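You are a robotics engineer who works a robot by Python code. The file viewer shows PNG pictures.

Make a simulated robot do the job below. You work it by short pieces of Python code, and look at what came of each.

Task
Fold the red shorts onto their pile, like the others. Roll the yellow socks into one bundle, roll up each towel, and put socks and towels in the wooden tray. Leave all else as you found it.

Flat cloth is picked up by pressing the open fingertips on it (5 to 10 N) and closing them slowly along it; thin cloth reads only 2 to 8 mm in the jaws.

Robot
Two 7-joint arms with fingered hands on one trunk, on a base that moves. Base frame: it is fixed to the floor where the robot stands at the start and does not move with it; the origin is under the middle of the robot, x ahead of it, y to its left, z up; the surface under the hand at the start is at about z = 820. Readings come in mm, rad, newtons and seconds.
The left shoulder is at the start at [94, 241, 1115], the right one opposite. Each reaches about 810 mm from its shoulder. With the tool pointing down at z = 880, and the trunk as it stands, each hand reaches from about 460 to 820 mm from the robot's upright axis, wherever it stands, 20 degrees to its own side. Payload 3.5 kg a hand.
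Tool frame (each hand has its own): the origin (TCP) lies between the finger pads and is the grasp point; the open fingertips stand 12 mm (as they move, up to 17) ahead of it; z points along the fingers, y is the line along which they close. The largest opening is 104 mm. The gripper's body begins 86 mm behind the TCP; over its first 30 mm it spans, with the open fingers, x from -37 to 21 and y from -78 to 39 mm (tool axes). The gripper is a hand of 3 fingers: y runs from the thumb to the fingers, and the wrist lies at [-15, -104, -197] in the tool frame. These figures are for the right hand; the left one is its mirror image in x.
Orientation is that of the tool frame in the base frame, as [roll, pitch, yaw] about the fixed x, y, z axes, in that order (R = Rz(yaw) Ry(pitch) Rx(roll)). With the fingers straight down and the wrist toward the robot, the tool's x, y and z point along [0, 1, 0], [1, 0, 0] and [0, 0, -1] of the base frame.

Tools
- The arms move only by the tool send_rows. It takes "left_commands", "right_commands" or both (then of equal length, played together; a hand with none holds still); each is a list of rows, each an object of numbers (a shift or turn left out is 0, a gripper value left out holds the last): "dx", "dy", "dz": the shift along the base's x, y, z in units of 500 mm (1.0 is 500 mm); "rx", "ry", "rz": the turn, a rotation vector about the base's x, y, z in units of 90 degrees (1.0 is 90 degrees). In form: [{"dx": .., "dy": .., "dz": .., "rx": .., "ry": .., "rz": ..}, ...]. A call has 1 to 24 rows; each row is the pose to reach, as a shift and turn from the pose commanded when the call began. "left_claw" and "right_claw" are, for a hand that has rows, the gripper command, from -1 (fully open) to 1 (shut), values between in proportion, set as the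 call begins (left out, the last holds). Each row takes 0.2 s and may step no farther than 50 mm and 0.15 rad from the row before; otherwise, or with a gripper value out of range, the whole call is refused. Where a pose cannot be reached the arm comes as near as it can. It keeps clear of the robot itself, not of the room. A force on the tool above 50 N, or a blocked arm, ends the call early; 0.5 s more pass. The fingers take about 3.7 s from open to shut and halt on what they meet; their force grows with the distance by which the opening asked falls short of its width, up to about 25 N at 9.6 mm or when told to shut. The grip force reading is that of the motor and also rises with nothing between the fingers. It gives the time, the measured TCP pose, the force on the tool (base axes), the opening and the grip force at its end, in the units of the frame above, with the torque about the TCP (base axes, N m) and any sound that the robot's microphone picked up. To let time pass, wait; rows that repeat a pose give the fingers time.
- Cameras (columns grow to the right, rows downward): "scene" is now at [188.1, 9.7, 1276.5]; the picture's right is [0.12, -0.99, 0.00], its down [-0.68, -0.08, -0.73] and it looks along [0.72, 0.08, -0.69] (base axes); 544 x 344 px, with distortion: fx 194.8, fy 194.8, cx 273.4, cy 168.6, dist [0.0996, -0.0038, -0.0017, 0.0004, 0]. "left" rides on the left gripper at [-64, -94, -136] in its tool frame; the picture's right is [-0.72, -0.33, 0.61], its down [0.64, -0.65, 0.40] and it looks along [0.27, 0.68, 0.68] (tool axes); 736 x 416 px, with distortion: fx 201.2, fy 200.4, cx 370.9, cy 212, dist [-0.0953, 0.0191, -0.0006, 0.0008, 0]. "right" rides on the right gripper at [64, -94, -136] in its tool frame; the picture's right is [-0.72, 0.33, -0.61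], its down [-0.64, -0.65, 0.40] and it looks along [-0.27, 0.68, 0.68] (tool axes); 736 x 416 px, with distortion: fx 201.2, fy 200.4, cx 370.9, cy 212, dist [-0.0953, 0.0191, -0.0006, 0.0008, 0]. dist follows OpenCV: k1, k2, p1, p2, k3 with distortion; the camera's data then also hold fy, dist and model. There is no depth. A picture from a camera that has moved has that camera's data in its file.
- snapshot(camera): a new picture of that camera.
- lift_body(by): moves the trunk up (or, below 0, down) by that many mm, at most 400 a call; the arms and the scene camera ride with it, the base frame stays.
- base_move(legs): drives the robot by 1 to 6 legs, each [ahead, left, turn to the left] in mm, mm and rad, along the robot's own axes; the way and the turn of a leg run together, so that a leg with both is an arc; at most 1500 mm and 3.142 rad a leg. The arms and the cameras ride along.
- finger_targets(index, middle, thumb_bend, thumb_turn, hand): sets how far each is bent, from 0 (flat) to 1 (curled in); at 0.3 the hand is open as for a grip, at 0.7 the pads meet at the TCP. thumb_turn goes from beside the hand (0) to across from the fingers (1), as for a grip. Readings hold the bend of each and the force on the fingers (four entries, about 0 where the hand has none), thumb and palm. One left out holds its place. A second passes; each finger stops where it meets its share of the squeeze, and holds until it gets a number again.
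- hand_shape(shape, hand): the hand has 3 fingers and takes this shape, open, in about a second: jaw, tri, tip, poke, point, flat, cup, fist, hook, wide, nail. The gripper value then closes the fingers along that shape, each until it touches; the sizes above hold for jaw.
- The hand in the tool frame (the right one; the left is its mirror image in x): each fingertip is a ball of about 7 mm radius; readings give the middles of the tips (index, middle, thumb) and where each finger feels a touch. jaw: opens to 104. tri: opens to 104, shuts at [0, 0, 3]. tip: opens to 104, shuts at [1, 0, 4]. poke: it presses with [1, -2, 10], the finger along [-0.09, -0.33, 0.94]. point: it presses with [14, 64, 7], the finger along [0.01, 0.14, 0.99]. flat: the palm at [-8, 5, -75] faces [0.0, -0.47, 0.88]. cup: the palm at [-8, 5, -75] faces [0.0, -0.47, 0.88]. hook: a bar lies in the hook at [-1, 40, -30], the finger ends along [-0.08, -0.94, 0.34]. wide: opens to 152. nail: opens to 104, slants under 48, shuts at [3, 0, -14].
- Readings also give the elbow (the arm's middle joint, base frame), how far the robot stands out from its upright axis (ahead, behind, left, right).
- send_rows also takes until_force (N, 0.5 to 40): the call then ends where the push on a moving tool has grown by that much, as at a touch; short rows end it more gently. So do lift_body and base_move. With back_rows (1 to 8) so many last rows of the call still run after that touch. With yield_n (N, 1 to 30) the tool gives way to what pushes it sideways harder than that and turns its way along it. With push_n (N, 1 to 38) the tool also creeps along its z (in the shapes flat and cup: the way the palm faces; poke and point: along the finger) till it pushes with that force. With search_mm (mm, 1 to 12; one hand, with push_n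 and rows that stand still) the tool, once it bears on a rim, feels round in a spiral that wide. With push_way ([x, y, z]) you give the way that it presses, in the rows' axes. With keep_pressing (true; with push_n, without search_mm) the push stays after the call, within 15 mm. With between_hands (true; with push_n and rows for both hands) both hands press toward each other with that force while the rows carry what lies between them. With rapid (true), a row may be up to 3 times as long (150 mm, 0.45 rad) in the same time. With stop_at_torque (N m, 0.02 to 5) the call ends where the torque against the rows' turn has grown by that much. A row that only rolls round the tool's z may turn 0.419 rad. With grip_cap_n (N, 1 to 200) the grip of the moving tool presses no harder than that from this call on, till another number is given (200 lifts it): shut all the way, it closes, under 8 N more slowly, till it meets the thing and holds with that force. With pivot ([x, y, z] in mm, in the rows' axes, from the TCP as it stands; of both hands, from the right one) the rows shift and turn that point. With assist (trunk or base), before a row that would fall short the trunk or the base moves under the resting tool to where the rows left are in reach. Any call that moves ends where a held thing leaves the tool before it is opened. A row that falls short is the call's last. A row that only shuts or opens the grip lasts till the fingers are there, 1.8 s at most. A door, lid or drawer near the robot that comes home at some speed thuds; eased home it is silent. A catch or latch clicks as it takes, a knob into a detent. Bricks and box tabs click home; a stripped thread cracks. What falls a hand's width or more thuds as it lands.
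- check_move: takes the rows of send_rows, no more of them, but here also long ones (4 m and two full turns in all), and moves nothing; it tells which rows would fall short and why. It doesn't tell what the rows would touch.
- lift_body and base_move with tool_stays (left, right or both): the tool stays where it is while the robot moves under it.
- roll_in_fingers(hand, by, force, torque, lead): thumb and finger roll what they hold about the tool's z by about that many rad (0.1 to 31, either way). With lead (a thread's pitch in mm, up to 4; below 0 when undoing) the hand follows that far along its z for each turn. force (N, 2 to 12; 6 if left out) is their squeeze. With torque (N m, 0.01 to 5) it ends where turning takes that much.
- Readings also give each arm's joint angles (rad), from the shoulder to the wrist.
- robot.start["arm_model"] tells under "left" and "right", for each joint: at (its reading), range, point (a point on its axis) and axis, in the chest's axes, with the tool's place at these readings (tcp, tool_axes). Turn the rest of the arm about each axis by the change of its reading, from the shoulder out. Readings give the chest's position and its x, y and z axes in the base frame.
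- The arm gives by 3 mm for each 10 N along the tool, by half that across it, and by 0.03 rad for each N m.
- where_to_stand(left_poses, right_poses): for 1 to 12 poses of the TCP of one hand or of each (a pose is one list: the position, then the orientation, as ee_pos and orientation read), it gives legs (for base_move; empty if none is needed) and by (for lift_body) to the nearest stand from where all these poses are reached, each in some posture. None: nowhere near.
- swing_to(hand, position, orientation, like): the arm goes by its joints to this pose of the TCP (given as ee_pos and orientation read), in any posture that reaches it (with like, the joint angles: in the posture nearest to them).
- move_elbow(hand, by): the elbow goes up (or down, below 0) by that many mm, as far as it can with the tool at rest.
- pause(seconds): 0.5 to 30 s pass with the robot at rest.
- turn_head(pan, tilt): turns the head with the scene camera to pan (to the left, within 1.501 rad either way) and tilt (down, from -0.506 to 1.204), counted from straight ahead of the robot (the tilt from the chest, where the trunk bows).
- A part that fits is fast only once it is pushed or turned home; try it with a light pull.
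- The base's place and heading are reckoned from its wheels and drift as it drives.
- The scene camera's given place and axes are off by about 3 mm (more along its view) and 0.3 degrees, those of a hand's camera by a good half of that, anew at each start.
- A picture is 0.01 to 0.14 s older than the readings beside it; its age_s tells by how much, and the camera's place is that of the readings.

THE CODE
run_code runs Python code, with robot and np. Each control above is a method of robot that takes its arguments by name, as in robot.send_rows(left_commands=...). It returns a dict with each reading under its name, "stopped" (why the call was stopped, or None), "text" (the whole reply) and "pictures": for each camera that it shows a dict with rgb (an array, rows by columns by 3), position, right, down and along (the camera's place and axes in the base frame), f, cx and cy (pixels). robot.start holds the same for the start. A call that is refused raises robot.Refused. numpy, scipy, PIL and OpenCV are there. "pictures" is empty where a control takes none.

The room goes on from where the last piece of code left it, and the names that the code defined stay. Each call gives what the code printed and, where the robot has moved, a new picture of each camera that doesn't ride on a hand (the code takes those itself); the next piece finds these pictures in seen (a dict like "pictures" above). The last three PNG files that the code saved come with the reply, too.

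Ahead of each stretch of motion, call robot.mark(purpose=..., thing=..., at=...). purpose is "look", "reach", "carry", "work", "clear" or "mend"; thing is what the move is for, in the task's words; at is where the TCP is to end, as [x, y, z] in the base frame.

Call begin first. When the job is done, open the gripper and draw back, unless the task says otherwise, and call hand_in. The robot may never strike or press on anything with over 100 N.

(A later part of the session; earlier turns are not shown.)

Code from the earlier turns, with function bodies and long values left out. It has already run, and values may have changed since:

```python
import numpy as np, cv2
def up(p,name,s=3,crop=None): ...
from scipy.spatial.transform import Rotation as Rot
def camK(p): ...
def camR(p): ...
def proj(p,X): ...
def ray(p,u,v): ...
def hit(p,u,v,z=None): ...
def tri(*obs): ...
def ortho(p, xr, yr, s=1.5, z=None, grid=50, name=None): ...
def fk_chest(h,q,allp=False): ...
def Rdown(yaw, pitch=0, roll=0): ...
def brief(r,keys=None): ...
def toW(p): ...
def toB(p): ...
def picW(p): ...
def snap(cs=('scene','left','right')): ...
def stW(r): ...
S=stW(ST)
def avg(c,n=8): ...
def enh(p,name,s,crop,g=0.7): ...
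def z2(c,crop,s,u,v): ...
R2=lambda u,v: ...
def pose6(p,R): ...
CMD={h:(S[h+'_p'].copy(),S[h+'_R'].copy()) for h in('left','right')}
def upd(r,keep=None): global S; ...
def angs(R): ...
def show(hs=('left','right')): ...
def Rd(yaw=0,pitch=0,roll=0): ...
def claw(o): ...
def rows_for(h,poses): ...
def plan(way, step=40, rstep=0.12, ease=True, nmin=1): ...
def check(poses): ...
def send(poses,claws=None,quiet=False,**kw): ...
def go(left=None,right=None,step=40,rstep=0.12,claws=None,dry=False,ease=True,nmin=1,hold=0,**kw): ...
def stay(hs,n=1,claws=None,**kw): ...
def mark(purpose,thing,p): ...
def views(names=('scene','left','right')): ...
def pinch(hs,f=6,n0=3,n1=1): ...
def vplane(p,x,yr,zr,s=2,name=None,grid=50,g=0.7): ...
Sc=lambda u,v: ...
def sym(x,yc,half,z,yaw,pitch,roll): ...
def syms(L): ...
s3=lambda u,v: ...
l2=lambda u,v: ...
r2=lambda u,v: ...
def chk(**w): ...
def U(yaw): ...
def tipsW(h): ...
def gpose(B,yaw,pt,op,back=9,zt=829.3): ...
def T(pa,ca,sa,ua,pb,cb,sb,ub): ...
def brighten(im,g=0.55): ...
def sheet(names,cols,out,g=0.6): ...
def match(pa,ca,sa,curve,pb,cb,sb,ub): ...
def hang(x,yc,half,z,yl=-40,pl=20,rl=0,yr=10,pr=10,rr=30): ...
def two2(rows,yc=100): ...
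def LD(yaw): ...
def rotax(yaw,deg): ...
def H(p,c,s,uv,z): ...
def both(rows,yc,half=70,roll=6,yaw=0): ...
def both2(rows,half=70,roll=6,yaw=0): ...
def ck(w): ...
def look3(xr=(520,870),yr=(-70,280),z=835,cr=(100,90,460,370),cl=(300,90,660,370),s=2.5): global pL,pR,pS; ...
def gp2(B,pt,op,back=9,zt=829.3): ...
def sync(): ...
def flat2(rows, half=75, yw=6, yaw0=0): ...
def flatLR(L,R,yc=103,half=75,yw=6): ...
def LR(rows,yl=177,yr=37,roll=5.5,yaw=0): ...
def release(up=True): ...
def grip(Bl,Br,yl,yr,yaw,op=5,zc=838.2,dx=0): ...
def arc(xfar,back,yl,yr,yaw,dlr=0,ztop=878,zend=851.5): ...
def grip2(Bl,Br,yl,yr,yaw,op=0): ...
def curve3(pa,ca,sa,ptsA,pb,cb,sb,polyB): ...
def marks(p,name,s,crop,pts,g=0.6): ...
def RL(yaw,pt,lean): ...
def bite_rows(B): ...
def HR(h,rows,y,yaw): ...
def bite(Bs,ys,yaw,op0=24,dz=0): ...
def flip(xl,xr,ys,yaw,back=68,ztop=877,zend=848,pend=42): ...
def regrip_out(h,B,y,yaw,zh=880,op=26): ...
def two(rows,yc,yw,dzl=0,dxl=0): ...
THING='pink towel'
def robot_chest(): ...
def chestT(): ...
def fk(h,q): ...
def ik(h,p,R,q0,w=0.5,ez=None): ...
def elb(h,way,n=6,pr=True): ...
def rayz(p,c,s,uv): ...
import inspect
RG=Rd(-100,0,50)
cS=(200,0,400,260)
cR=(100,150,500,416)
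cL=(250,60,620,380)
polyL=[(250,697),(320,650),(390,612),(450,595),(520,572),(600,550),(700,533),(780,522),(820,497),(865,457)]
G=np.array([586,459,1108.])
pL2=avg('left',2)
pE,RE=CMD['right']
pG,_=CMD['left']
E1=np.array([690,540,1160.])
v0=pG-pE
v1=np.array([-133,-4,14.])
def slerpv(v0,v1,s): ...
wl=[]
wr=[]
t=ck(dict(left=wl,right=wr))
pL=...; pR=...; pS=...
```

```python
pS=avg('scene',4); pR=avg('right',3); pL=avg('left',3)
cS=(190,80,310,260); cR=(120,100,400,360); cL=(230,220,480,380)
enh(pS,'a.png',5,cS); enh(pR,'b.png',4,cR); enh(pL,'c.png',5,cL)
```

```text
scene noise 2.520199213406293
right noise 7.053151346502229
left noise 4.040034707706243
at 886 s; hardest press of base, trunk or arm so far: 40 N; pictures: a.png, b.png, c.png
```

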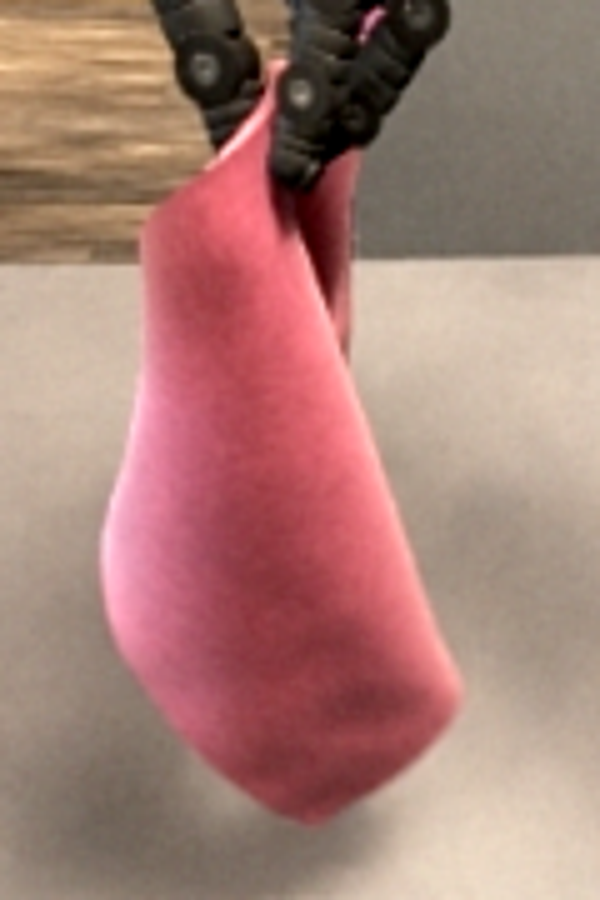

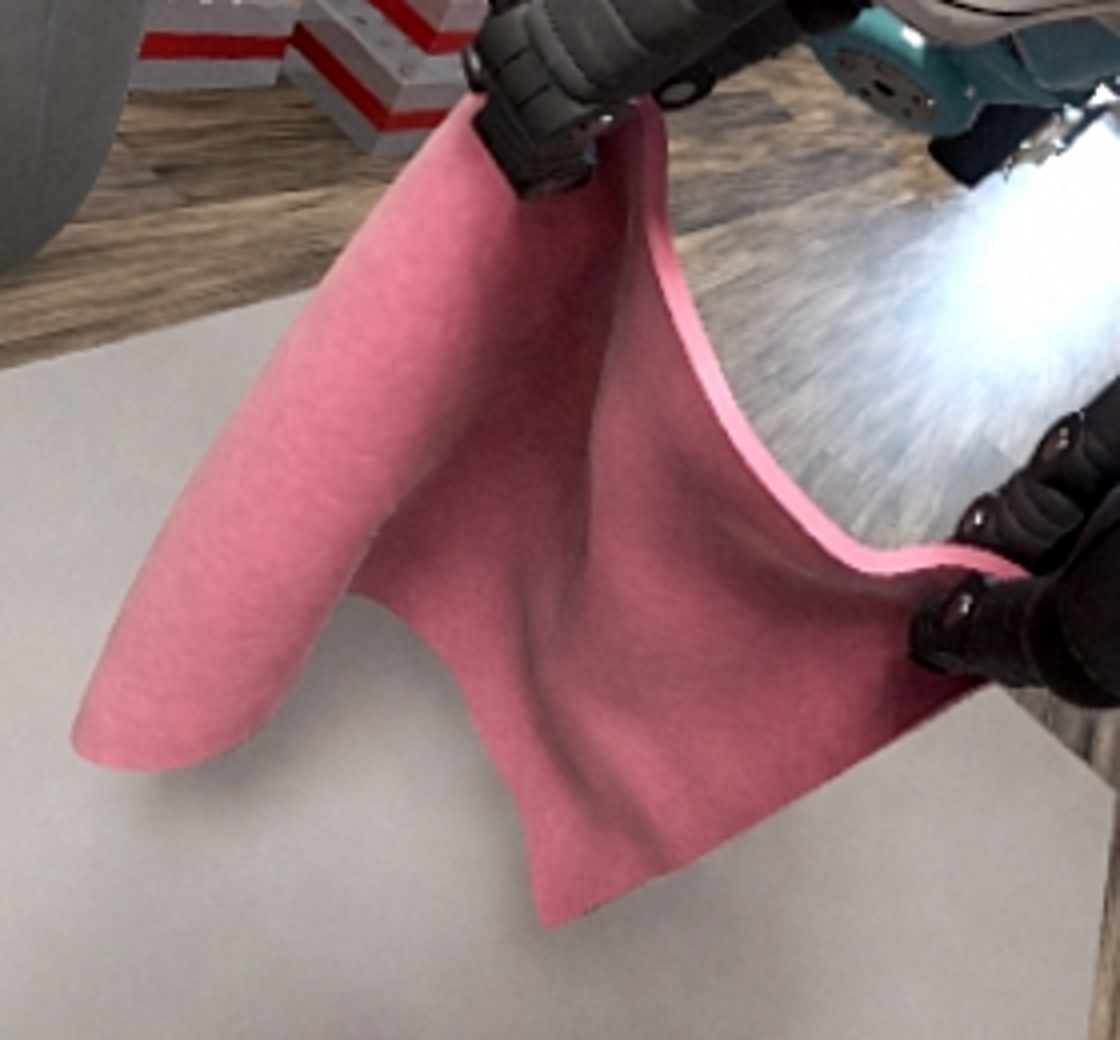

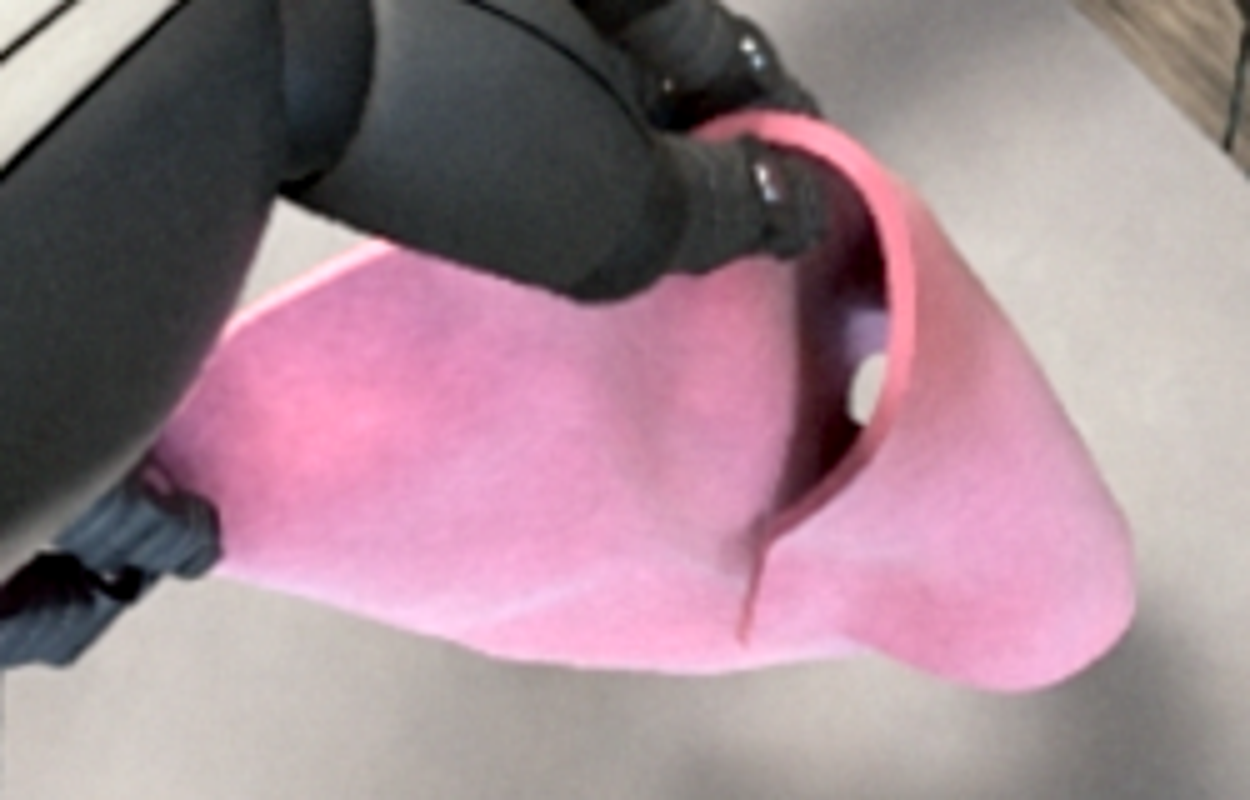

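```python
def ray_pts(p,c,s,uv,zs):
    u=c[0]+(uv[0]+.5)/s-.5; v=c[1]+(uv[1]+.5)/s-.5
    return [np.round(hit(p,u,v,z)) for z in zs]
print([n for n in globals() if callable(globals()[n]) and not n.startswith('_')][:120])
curve3(pR,cR,4,[(548,928),(665,875),(800,797),(900,738)],pL,cL,5,[(220,570),(350,605),(490,655),(600,668),(700,672),(800,655),(860,648)])
print(T(pR,cR,4,(75,745),pS,cS,5,(462,695)))
```

```text
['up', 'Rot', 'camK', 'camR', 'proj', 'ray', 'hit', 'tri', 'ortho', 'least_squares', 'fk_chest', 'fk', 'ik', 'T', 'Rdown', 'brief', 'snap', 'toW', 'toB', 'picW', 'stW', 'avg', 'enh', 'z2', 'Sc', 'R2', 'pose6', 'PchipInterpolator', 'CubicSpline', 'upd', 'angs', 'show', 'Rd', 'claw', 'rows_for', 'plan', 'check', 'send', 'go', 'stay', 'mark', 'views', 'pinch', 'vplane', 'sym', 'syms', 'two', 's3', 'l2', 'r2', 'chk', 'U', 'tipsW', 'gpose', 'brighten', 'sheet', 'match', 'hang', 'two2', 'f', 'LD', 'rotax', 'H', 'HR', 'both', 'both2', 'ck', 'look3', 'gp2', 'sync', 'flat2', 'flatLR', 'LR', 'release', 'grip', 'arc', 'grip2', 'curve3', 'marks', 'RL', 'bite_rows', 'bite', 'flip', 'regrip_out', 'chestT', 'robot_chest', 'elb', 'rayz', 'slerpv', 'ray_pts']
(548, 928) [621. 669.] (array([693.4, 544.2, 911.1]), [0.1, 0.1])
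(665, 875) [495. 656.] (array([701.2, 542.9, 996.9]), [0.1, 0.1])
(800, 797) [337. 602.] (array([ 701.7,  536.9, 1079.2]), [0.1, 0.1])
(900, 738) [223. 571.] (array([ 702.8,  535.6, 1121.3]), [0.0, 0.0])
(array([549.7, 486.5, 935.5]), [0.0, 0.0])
at 886 s; hardest press of base, trunk or arm so far: 40 N; pictures: none, as the robot has not moved
```

```python
sync()
Es=[(682,546,1115),(676,522,1075),(672,468,1036),(670,410,1005),(670,385,998)]
Gs=[(-133,-4,10),(-134,-6,0),(-128,-16,-28),(-108,-30,-66),(-92,-38,-84)]
wr=[(np.array(e,float),Rd(yw,pt,0)) for e,yw,pt in zip(Es,(98,96,95,95,95),(18,19,22,25,26))]
wl=[(np.array(e,float)+g,Rd(-90,pt,rl)) for e,g,pt,rl in zip(Es,Gs,(0,0,0,0,0),(-18,-12,0,14,22))]
t=ck(dict(left=wl,right=wr)); print(t); elb('left',wl); elb('right',wr)
```

```text
every row is in reach
   left (0.0, [505.0, 853.0, 1162.0], [624.0, 646.0, 1308.0], [1.85, 0.45, -1.06, 1.59, 2.14, -1.57, -0.16])
   left (0.0, [506.0, 854.0, 1141.0], [598.0, 620.0, 1265.0], [1.78, 0.46, -1.11, 1.76, 1.99, -1.43, -0.14])
   left (0.0, [518.0, 820.0, 1122.0], [559.0, 556.0, 1205.0], [1.73, 0.34, -1.26, 1.88, 1.65, -1.22, -0.05])
   left (0.0, [527.0, 762.0, 1098.0], [529.0, 484.0, 1134.0], [1.67, 0.15, -1.44, 1.84, 1.22, -1.08, 0.07])
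   left (0.0, [526.0, 731.0, 1088.0], [518.0, 451.0, 1103.0], [1.64, 0.05, -1.52, 1.77, 1.0, -1.04, 0.11])
   right (0.0, [529.0, 210.0, 1171.0], [719.0, 389.0, 1270.0], [1.89, 0.27, -1.25, 1.11, 2.21, -1.27, -0.82])
   right (0.0, [522.0, 170.0, 1143.0], [708.0, 362.0, 1227.0], [1.8, 0.4, -1.26, 1.3, 2.19, -1.17, -0.8])
   right (0.0, [501.0, 118.0, 1109.0], [702.0, 299.0, 1180.0], [1.67, 0.59, -1.23, 1.44, 2.21, -1.13, -0.89])
   right (0.0, [474.0, 80.0, 1084.0], [701.0, 234.0, 1140.0], [1.55, 0.74, -1.18, 1.47, 2.28, -1.17, -1.05])
   right (0.0, [463.0, 68.0, 1078.0], [701.0, 207.0, 1129.0], [1.51, 0.78, -1.16, 1.46, 2.32, -1.2, -1.11])
at 886 s; hardest press of base, trunk or arm so far: 40 N; pictures: scene
```

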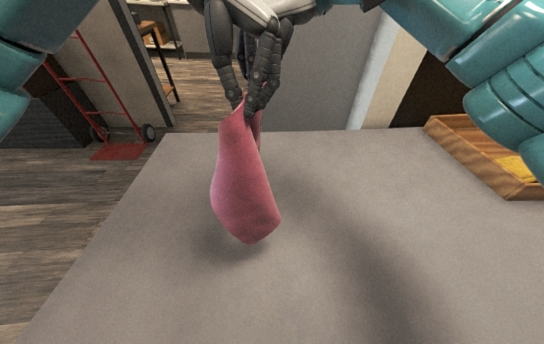

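```python
mark('work',THING,wr[-1][0])
go(left=wl,right=wr,step=20,rstep=0.11)
pS=avg('scene',4); pR=avg('right',3); pL=avg('left',3)
enh(pS,'a.png',3.5,(150,40,450,320)); enh(pR,'b.png',2,(0,0,736,416)); enh(pL,'c.png',2,(0,0,736,416))
```

```text
t 890.0 stopped None base [1.3676e+02 4.9793e+02 1.0000e-02] chest [ 211.  499. 1127.] {}
  left [577.7 346.7 913.8] ypr [-90.  -0.  22.] F [-0.4 -0.1 -1.3] open 0.0 grip 24.9 ff [0.0, 0.0, 0.0, 0.0, 0.0, 0.0]
  right [670.3 385.2 998.6] ypr [95. 26. -0.] F [-0.   0.2  0.1] open 0.0 grip 25.3 ff [0.0, 0.0, 0.0, 0.0, 0.0, 0.1]
  >> left joints allow a turn about the tool's z of: [1.396, -1.571]
  >> right joints allow a turn about the tool's z of: [4.189, -1.92]
  >> hardest press of base, trunk or arm so far: 40 N
  >> stops so far: 1
scene noise 2.5903852456680347
right noise 11.1339610768534
left noise 2.72799849324136
at 890 s; hardest press of base, trunk or arm so far: 40 N; pictures: scene, a.png, b.png, c.png
```

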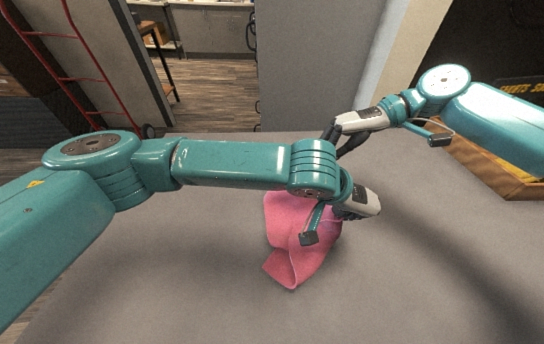

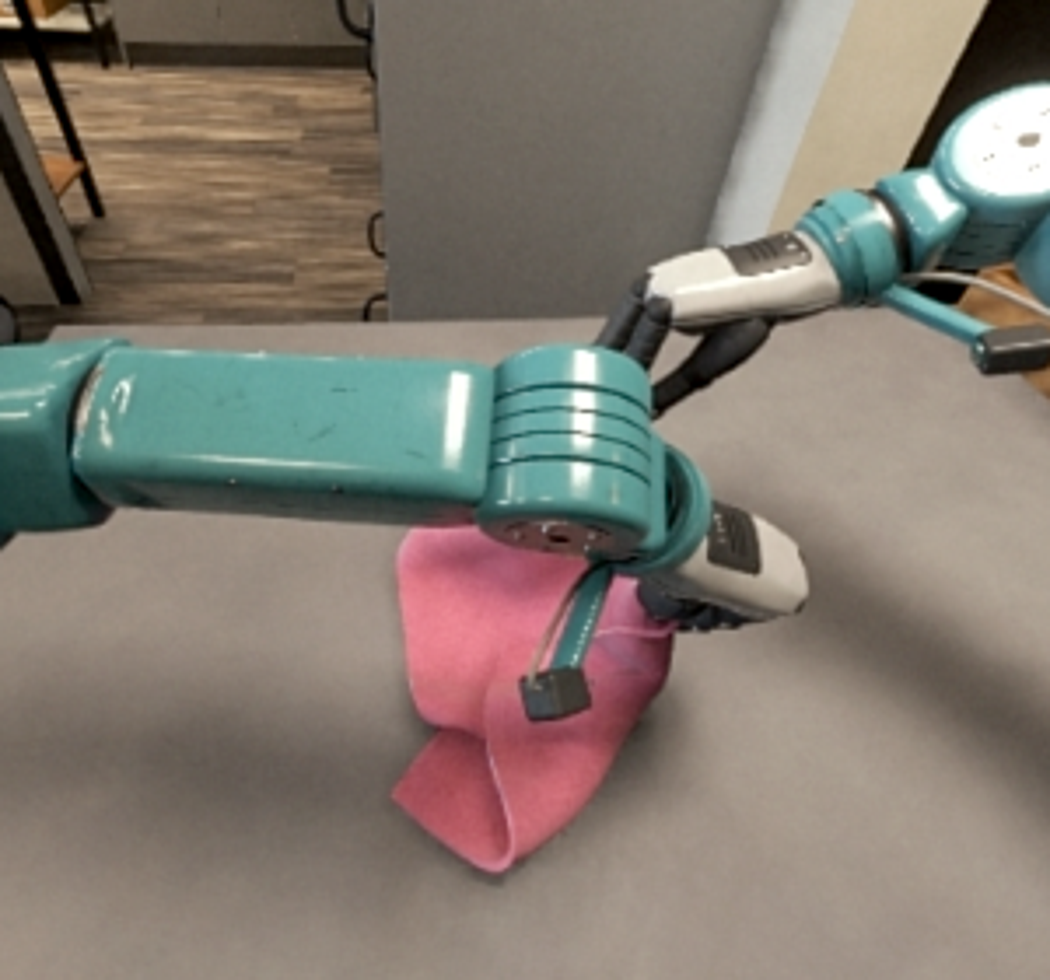

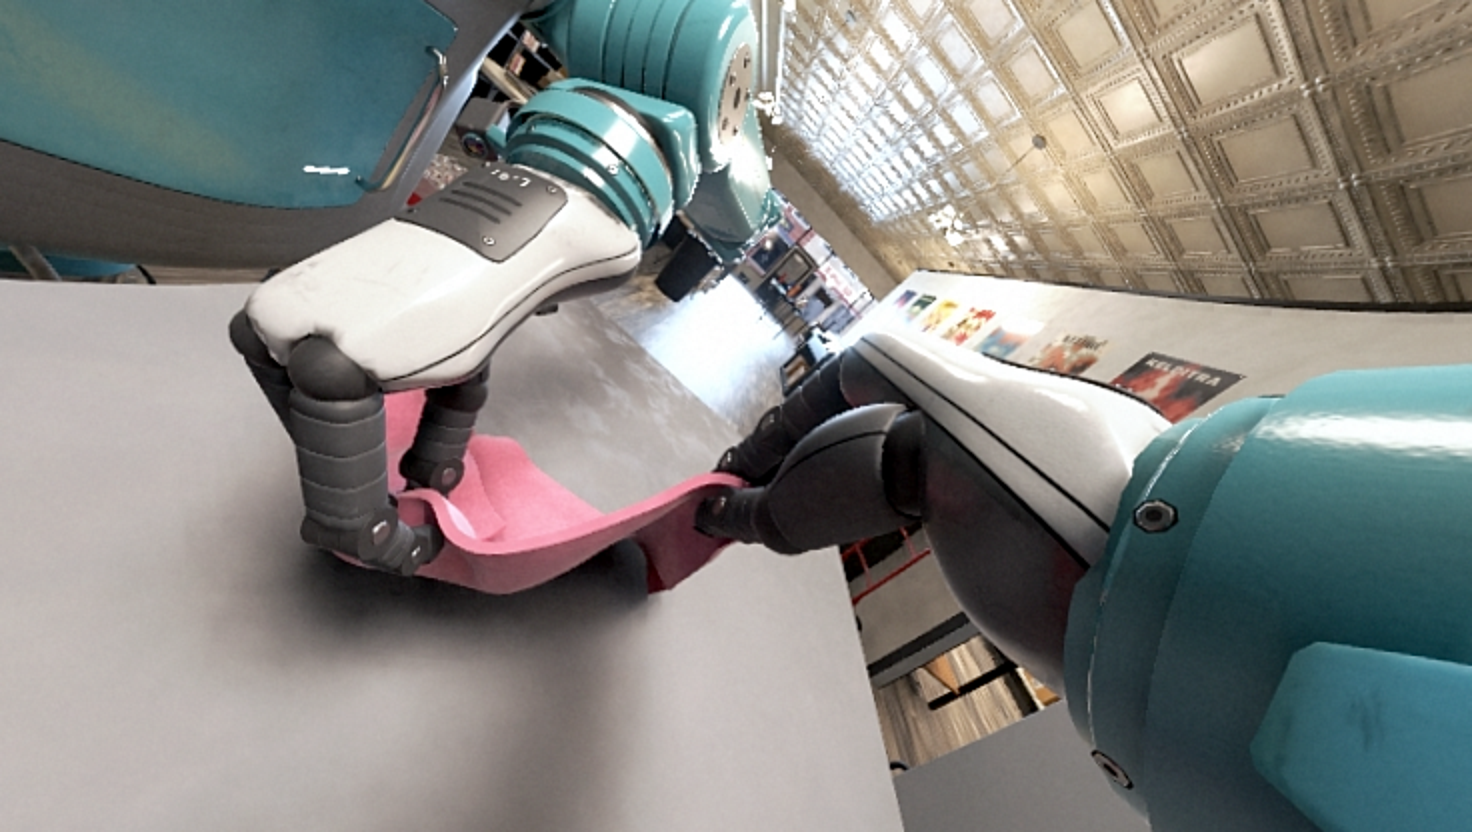

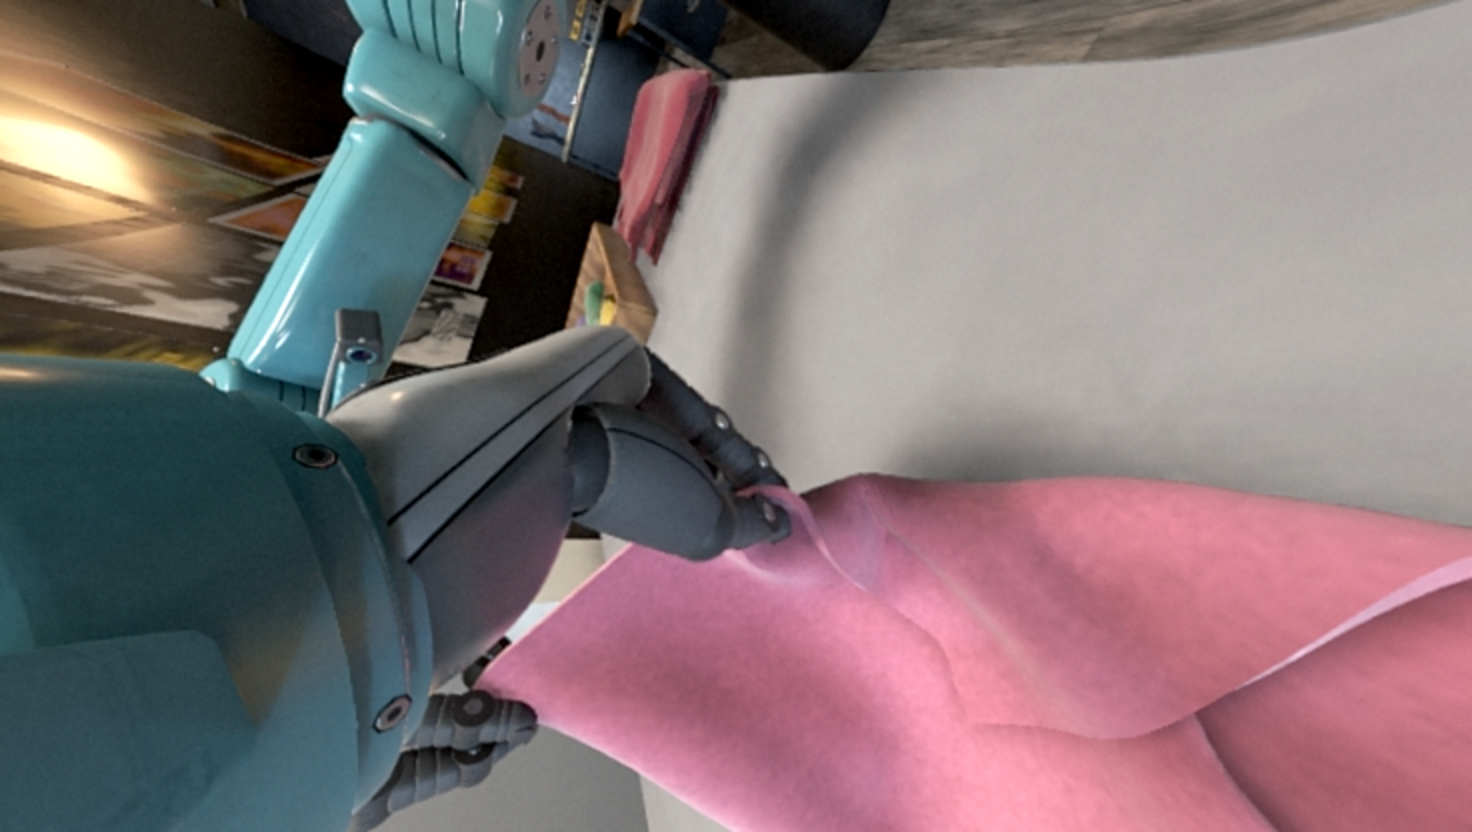

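```python
cS=(240,170,360,300); cR=(220,200,400,320)
enh(pS,'a.png',7,cS); enh(pR,'b.png',7,cR,0.5)
ortho(pS,(430,780),(300,600),2.5,z=827,grid=50,name='c.png')
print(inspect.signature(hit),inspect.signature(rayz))
```

```text
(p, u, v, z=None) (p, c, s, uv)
at 890 s; hardest press of base, trunk or arm so far: 40 N; pictures: a.png, b.png, c.png
```

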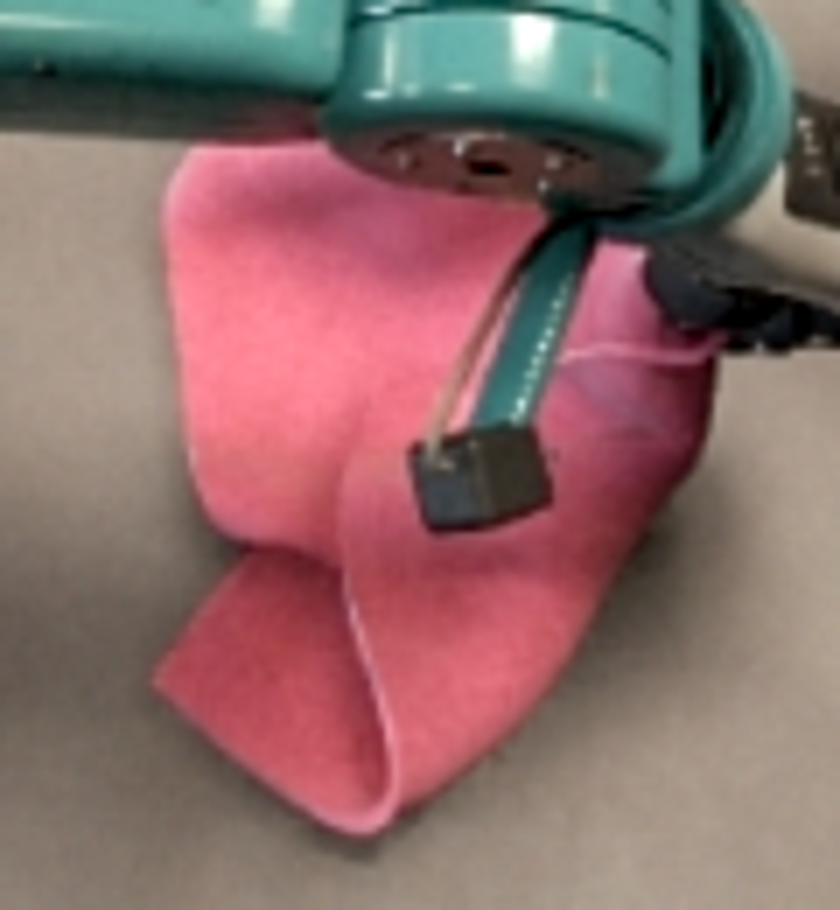

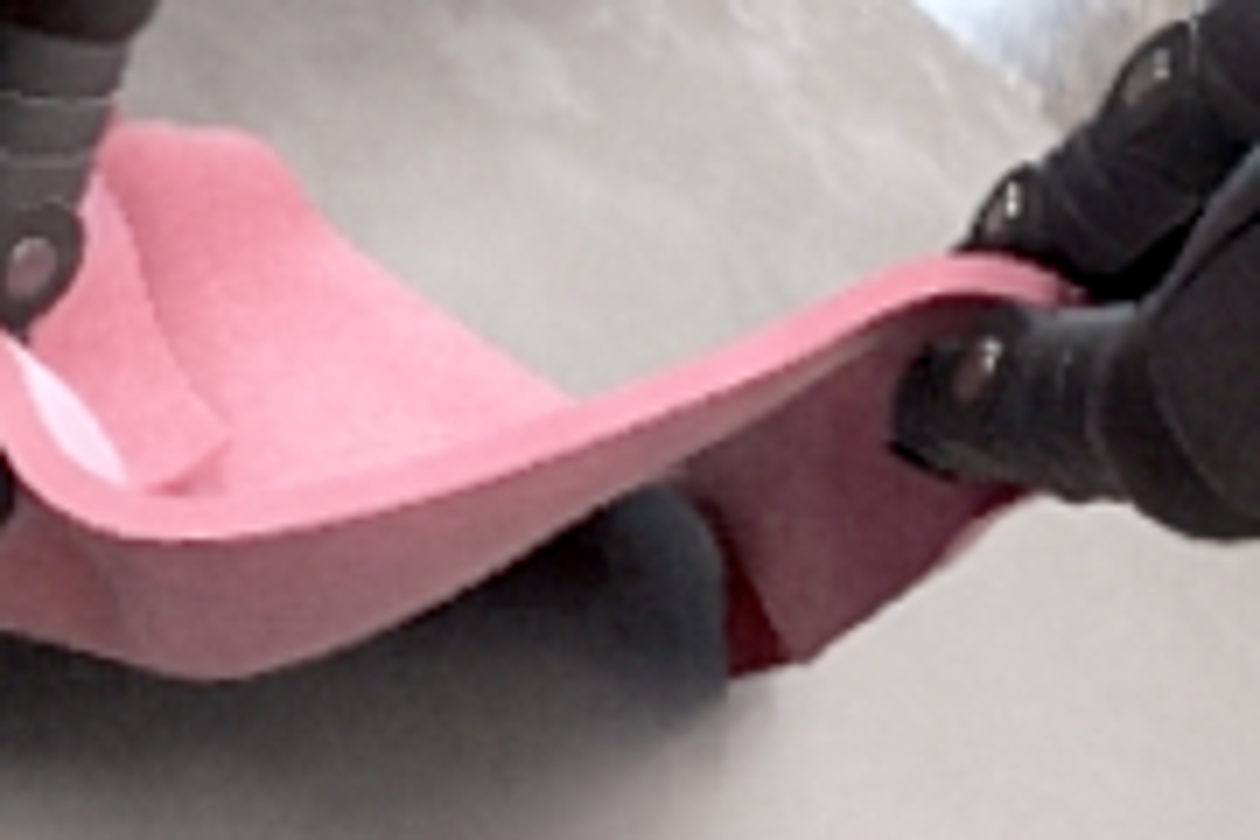

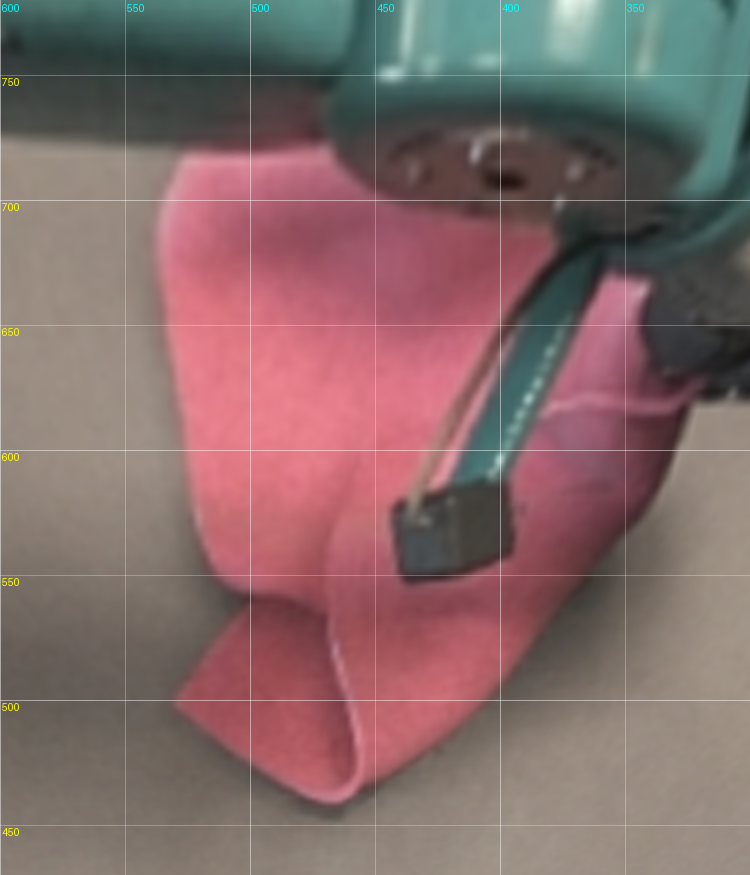

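```python
for uv in ((730,680),(720,560),(690,500)): print('foot',uv,ray_pts(pR,cR,7,uv,[822]))
print('knee',ray_pts(pR,cR,7,(800,662),[830,850,870,890,910]))
print('sceneknee',ray_pts(pS,cS,7,(185,150),[830,850,870,890,910]))
print('scene left',ray_pts(pS,cS,7,(163,215),[822,850,870]),ray_pts(pS,cS,7,(180,400),[822,850,870]))
print(T(pR,cR,7,(800,662),pS,cS,7,(185,150)))
print('R sil',ray_pts(pR,cR,7,(570,400),[822,850,870]),ray_pts(pR,cR,7,(330,230),[822,850,870]))
```

```text
foot (730, 680) [array([724., 494., 822.])]
foot (720, 560) [array([708., 525., 822.])]
foot (690, 500) [array([693., 536., 822.])]
knee [array([736., 505., 830.]), array([727., 483., 850.]), array([717., 462., 870.]), array([708., 440., 890.]), array([699., 419., 910.])]
sceneknee [array([713., 529., 830.]), array([696., 528., 850.]), array([679., 527., 870.]), array([662., 525., 890.]), array([645., 524., 910.])]
scene left [array([684., 537., 822.]), array([662., 535., 850.]), array([647., 534., 870.])] [array([598., 526., 822.]), array([581., 525., 850.]), array([570., 524., 870.])]
(array([745.2, 532.6, 799.9]), [5.1, 5.1])
R sil [array([651., 536., 822.]), array([648., 503., 850.]), array([645., 480., 870.])] [array([577., 527., 822.]), array([582., 495., 850.]), array([585., 472., 870.])]
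at 890 s; hardest press of base, trunk or arm so far: 40 N; pictures: none, as the robot has not moved
```

```python
sync()
wr=[(np.array([662,358,968.]),Rd(93,32,0)),(np.array([652,322,934.]),Rd(90,38,0))]
wl=[(np.array([556,326,898.]),Rd(-88,0,18)),(np.array([528,300,882.]),Rd(-85,0,12))]
t=ck(dict(left=wl,right=wr)); print(t); elb('left',wl); elb('right',wr)
if 'short' not in t:
    mark('work',THING,wr[-1][0])
    go(left=wl,right=wr,step=18,rstep=0.11)
    pS=avg('scene',4); pR=avg('right',3); pL=avg('left',3)
    enh(pS,'a.png',4,(200,100,450,320)); enh(pR,'b.png',3.5,(80,150,420,380),0.5); enh(pL,'c.png',2,(0,0,736,416))
```

```text
every row is in reach
   left (0.0, [524.0, 708.0, 1079.0], [506.0, 429.0, 1090.0], [1.61, -0.03, -1.54, 1.73, 0.99, -1.05, 0.2])
   left (0.0, [517.0, 680.0, 1065.0], [493.0, 402.0, 1078.0], [1.56, -0.12, -1.55, 1.66, 0.99, -1.07, 0.29])
   right (0.0, [436.0, 46.0, 1052.0], [687.0, 166.0, 1080.0], [1.35, 0.88, -1.09, 1.49, 2.4, -1.17, -1.25])
   right (0.0, [403.0, 27.0, 1031.0], [667.0, 118.0, 1025.0], [1.17, 0.97, -1.02, 1.48, 2.53, -1.16, -1.44])
t 892.1 stopped None base [1.3676e+02 4.9793e+02 1.0000e-02] chest [ 211.  499. 1127.] {}
  left [528.2 299.9 881.9] ypr [-85.   0.  12.] F [ 0.1 -0.7 -0.3] open 0.0 grip 25.0 ff [0.0, 0.0, 0.0, 0.0, 0.0, 0.0]
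  right [651.8 321.7 933.7] ypr [90. 38.  0.] F [ 0.9 -0.4  0.1] open 0.0 grip 25.1 ff [0.0, 0.0, 0.0, 0.1, 0.1, 0.1]
  >> left joints allow a turn about the tool's z of: [1.047, -1.222]
  >> right joints allow a turn about the tool's z of: [0.873, -1.92]
  >> hardest press of base, trunk or arm so far: 40 N
  >> stops so far: 1
scene noise 2.43938098495212
right noise 14.051780675167224
left noise 6.293592574205686
at 892 s; hardest press of base, trunk or arm so far: 40 N; pictures: scene, a.png, b.png, c.png
```

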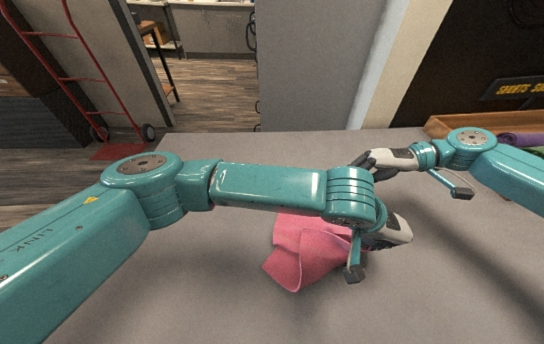

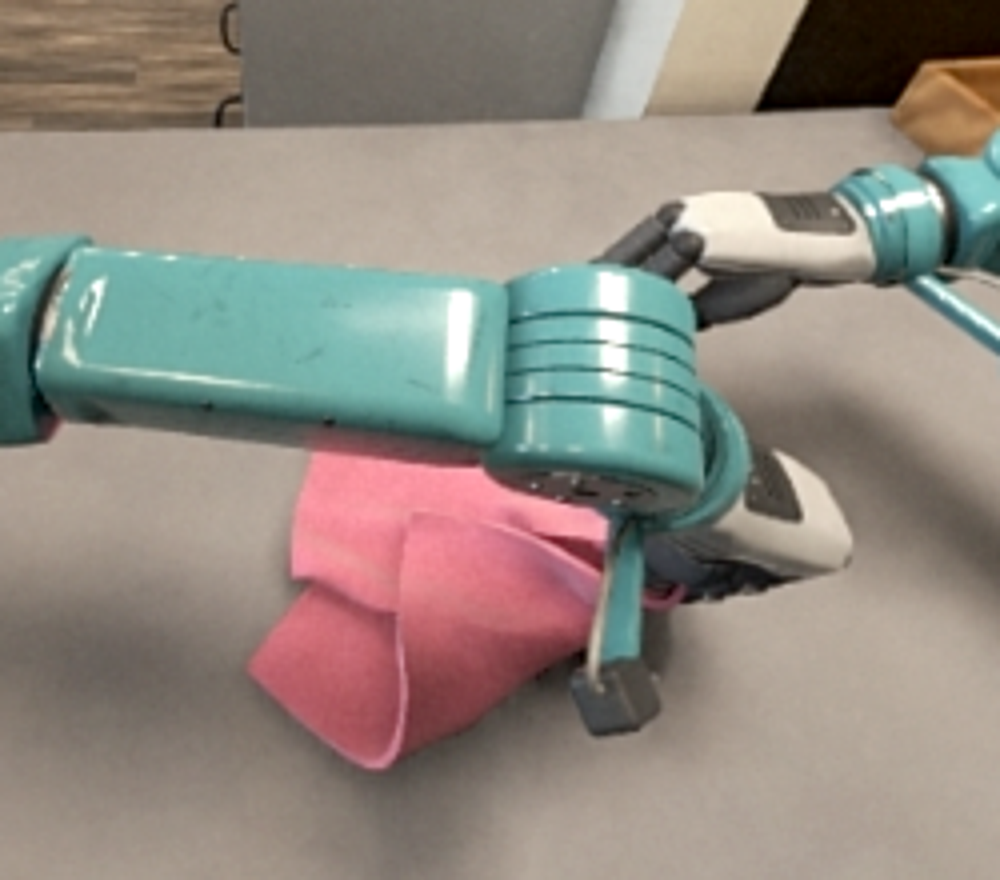

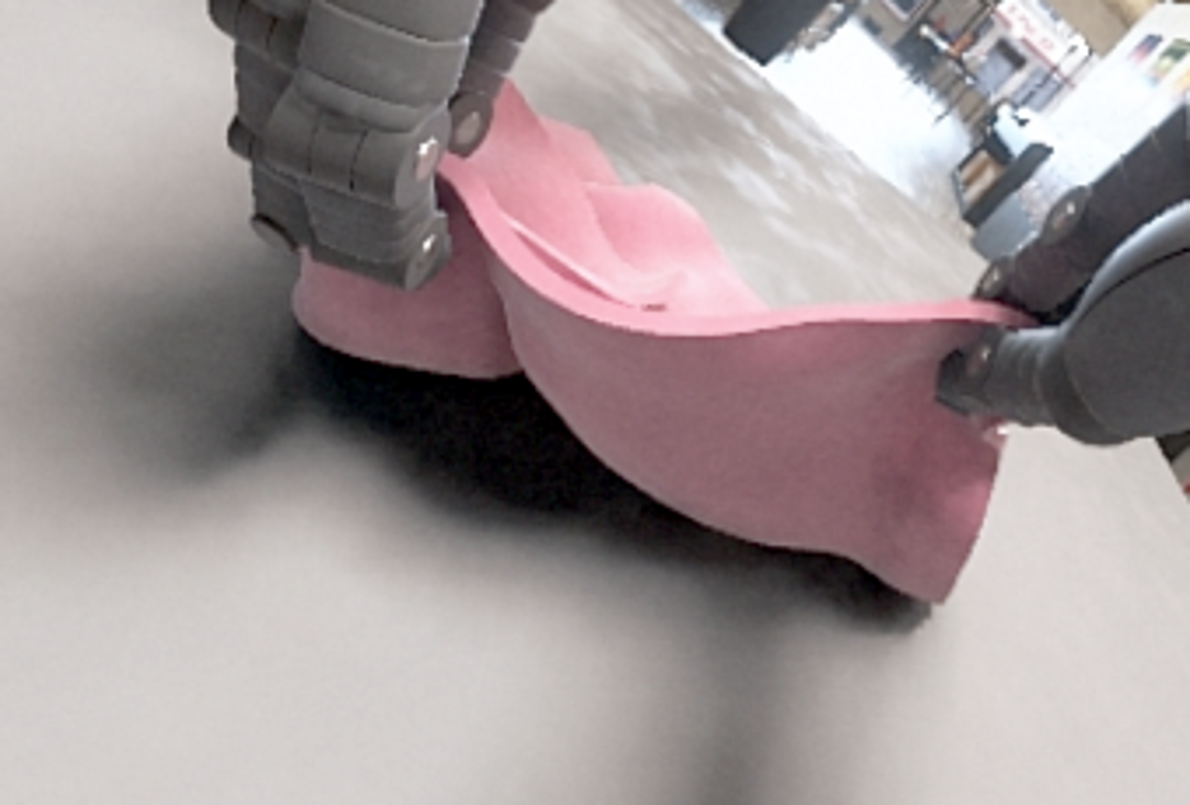

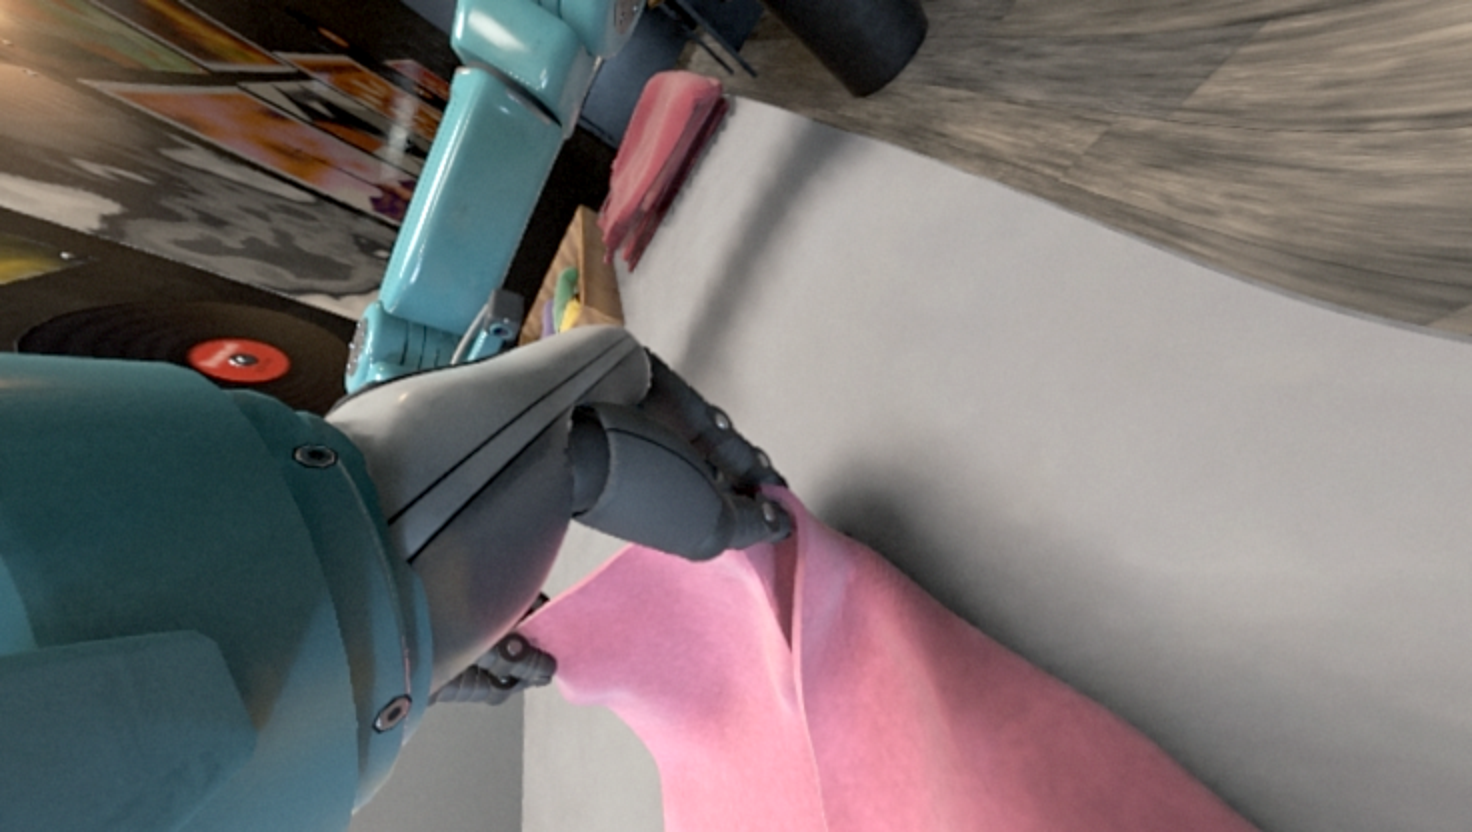

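```python
sync()
p,R=CMD['left']
w1=[(p+[0,-2,2],R)]
w2=[(p+[-4,-8,22],R),(p+[-6,-4,55],Rd(-80,0,8)),(np.array([570,420,965.]),Rd(-40,-4,-4)),(np.array([655,500,925.]),Rd(-5,-15,-15))]
t=ck(dict(left=w1+w2)); print(t); elb('left',w1+w2)
if 'short' not in t:
    mark('clear',THING,w2[1][0])
    go(left=w1,claws={'left':22},hold=1,quiet=True)
    go(left=w2[:2],step=20,quiet=True,ease=False)
    mark('reach',THING,w2[-1][0])
    go(left=w2[2:],step=30,claws={'left':32})
    pS=avg('scene',4); pR=avg('right',3); pL=avg('left',3)
    enh(pS,'a.png',4,(200,100,450,320)); enh(pR,'b.png',3.5,(80,150,420,380),0.5); enh(pL,'c.png',2,(0,0,736,416))
```

```text
every row is in reach
   left (0.0, [516.0, 680.0, 1064.0], [492.0, 401.0, 1079.0], [1.56, -0.12, -1.54, 1.66, 0.98, -1.07, 0.29])
   left (0.0, [517.0, 673.0, 1075.0], [488.0, 395.0, 1099.0], [1.59, -0.14, -1.51, 1.66, 1.01, -1.1, 0.3])
   left (0.0, [519.0, 672.0, 1091.0], [492.0, 397.0, 1134.0], [1.64, -0.15, -1.43, 1.66, 1.09, -1.18, 0.37])
   left (0.0, [526.0, 770.0, 1093.0], [519.0, 500.0, 1167.0], [1.63, 0.18, -1.3, 1.92, 1.08, -1.47, 0.99])
   left (0.0, [510.0, 823.0, 1062.0], [608.0, 570.0, 1132.0], [1.52, 0.35, -1.24, 1.74, 1.08, -1.5, 1.31])
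t 897.2 stopped None base [1.3676e+02 4.9793e+02 1.0000e-02] chest [ 211.  499. 1127.] {}
  left [655.3 500.5 925.2] ypr [ -5. -15. -15.] F [-0.2 -0.5  1. ] open 33.0 grip 0.0 ff [0.0, 0.0, 0.0, 0.0, 0.0, 0.1]
  >> left joints allow a turn about the tool's z of: [2.269, -1.745]
  >> hardest press of base, trunk or arm so far: 40 N
  >> stops so far: 1
scene noise 2.4417464660282717
right noise 5.209739931716834
left noise 10.862095657399665
at 897 s; hardest press of base, trunk or arm so far: 40 N; pictures: scene, a.png, b.png, c.png
```

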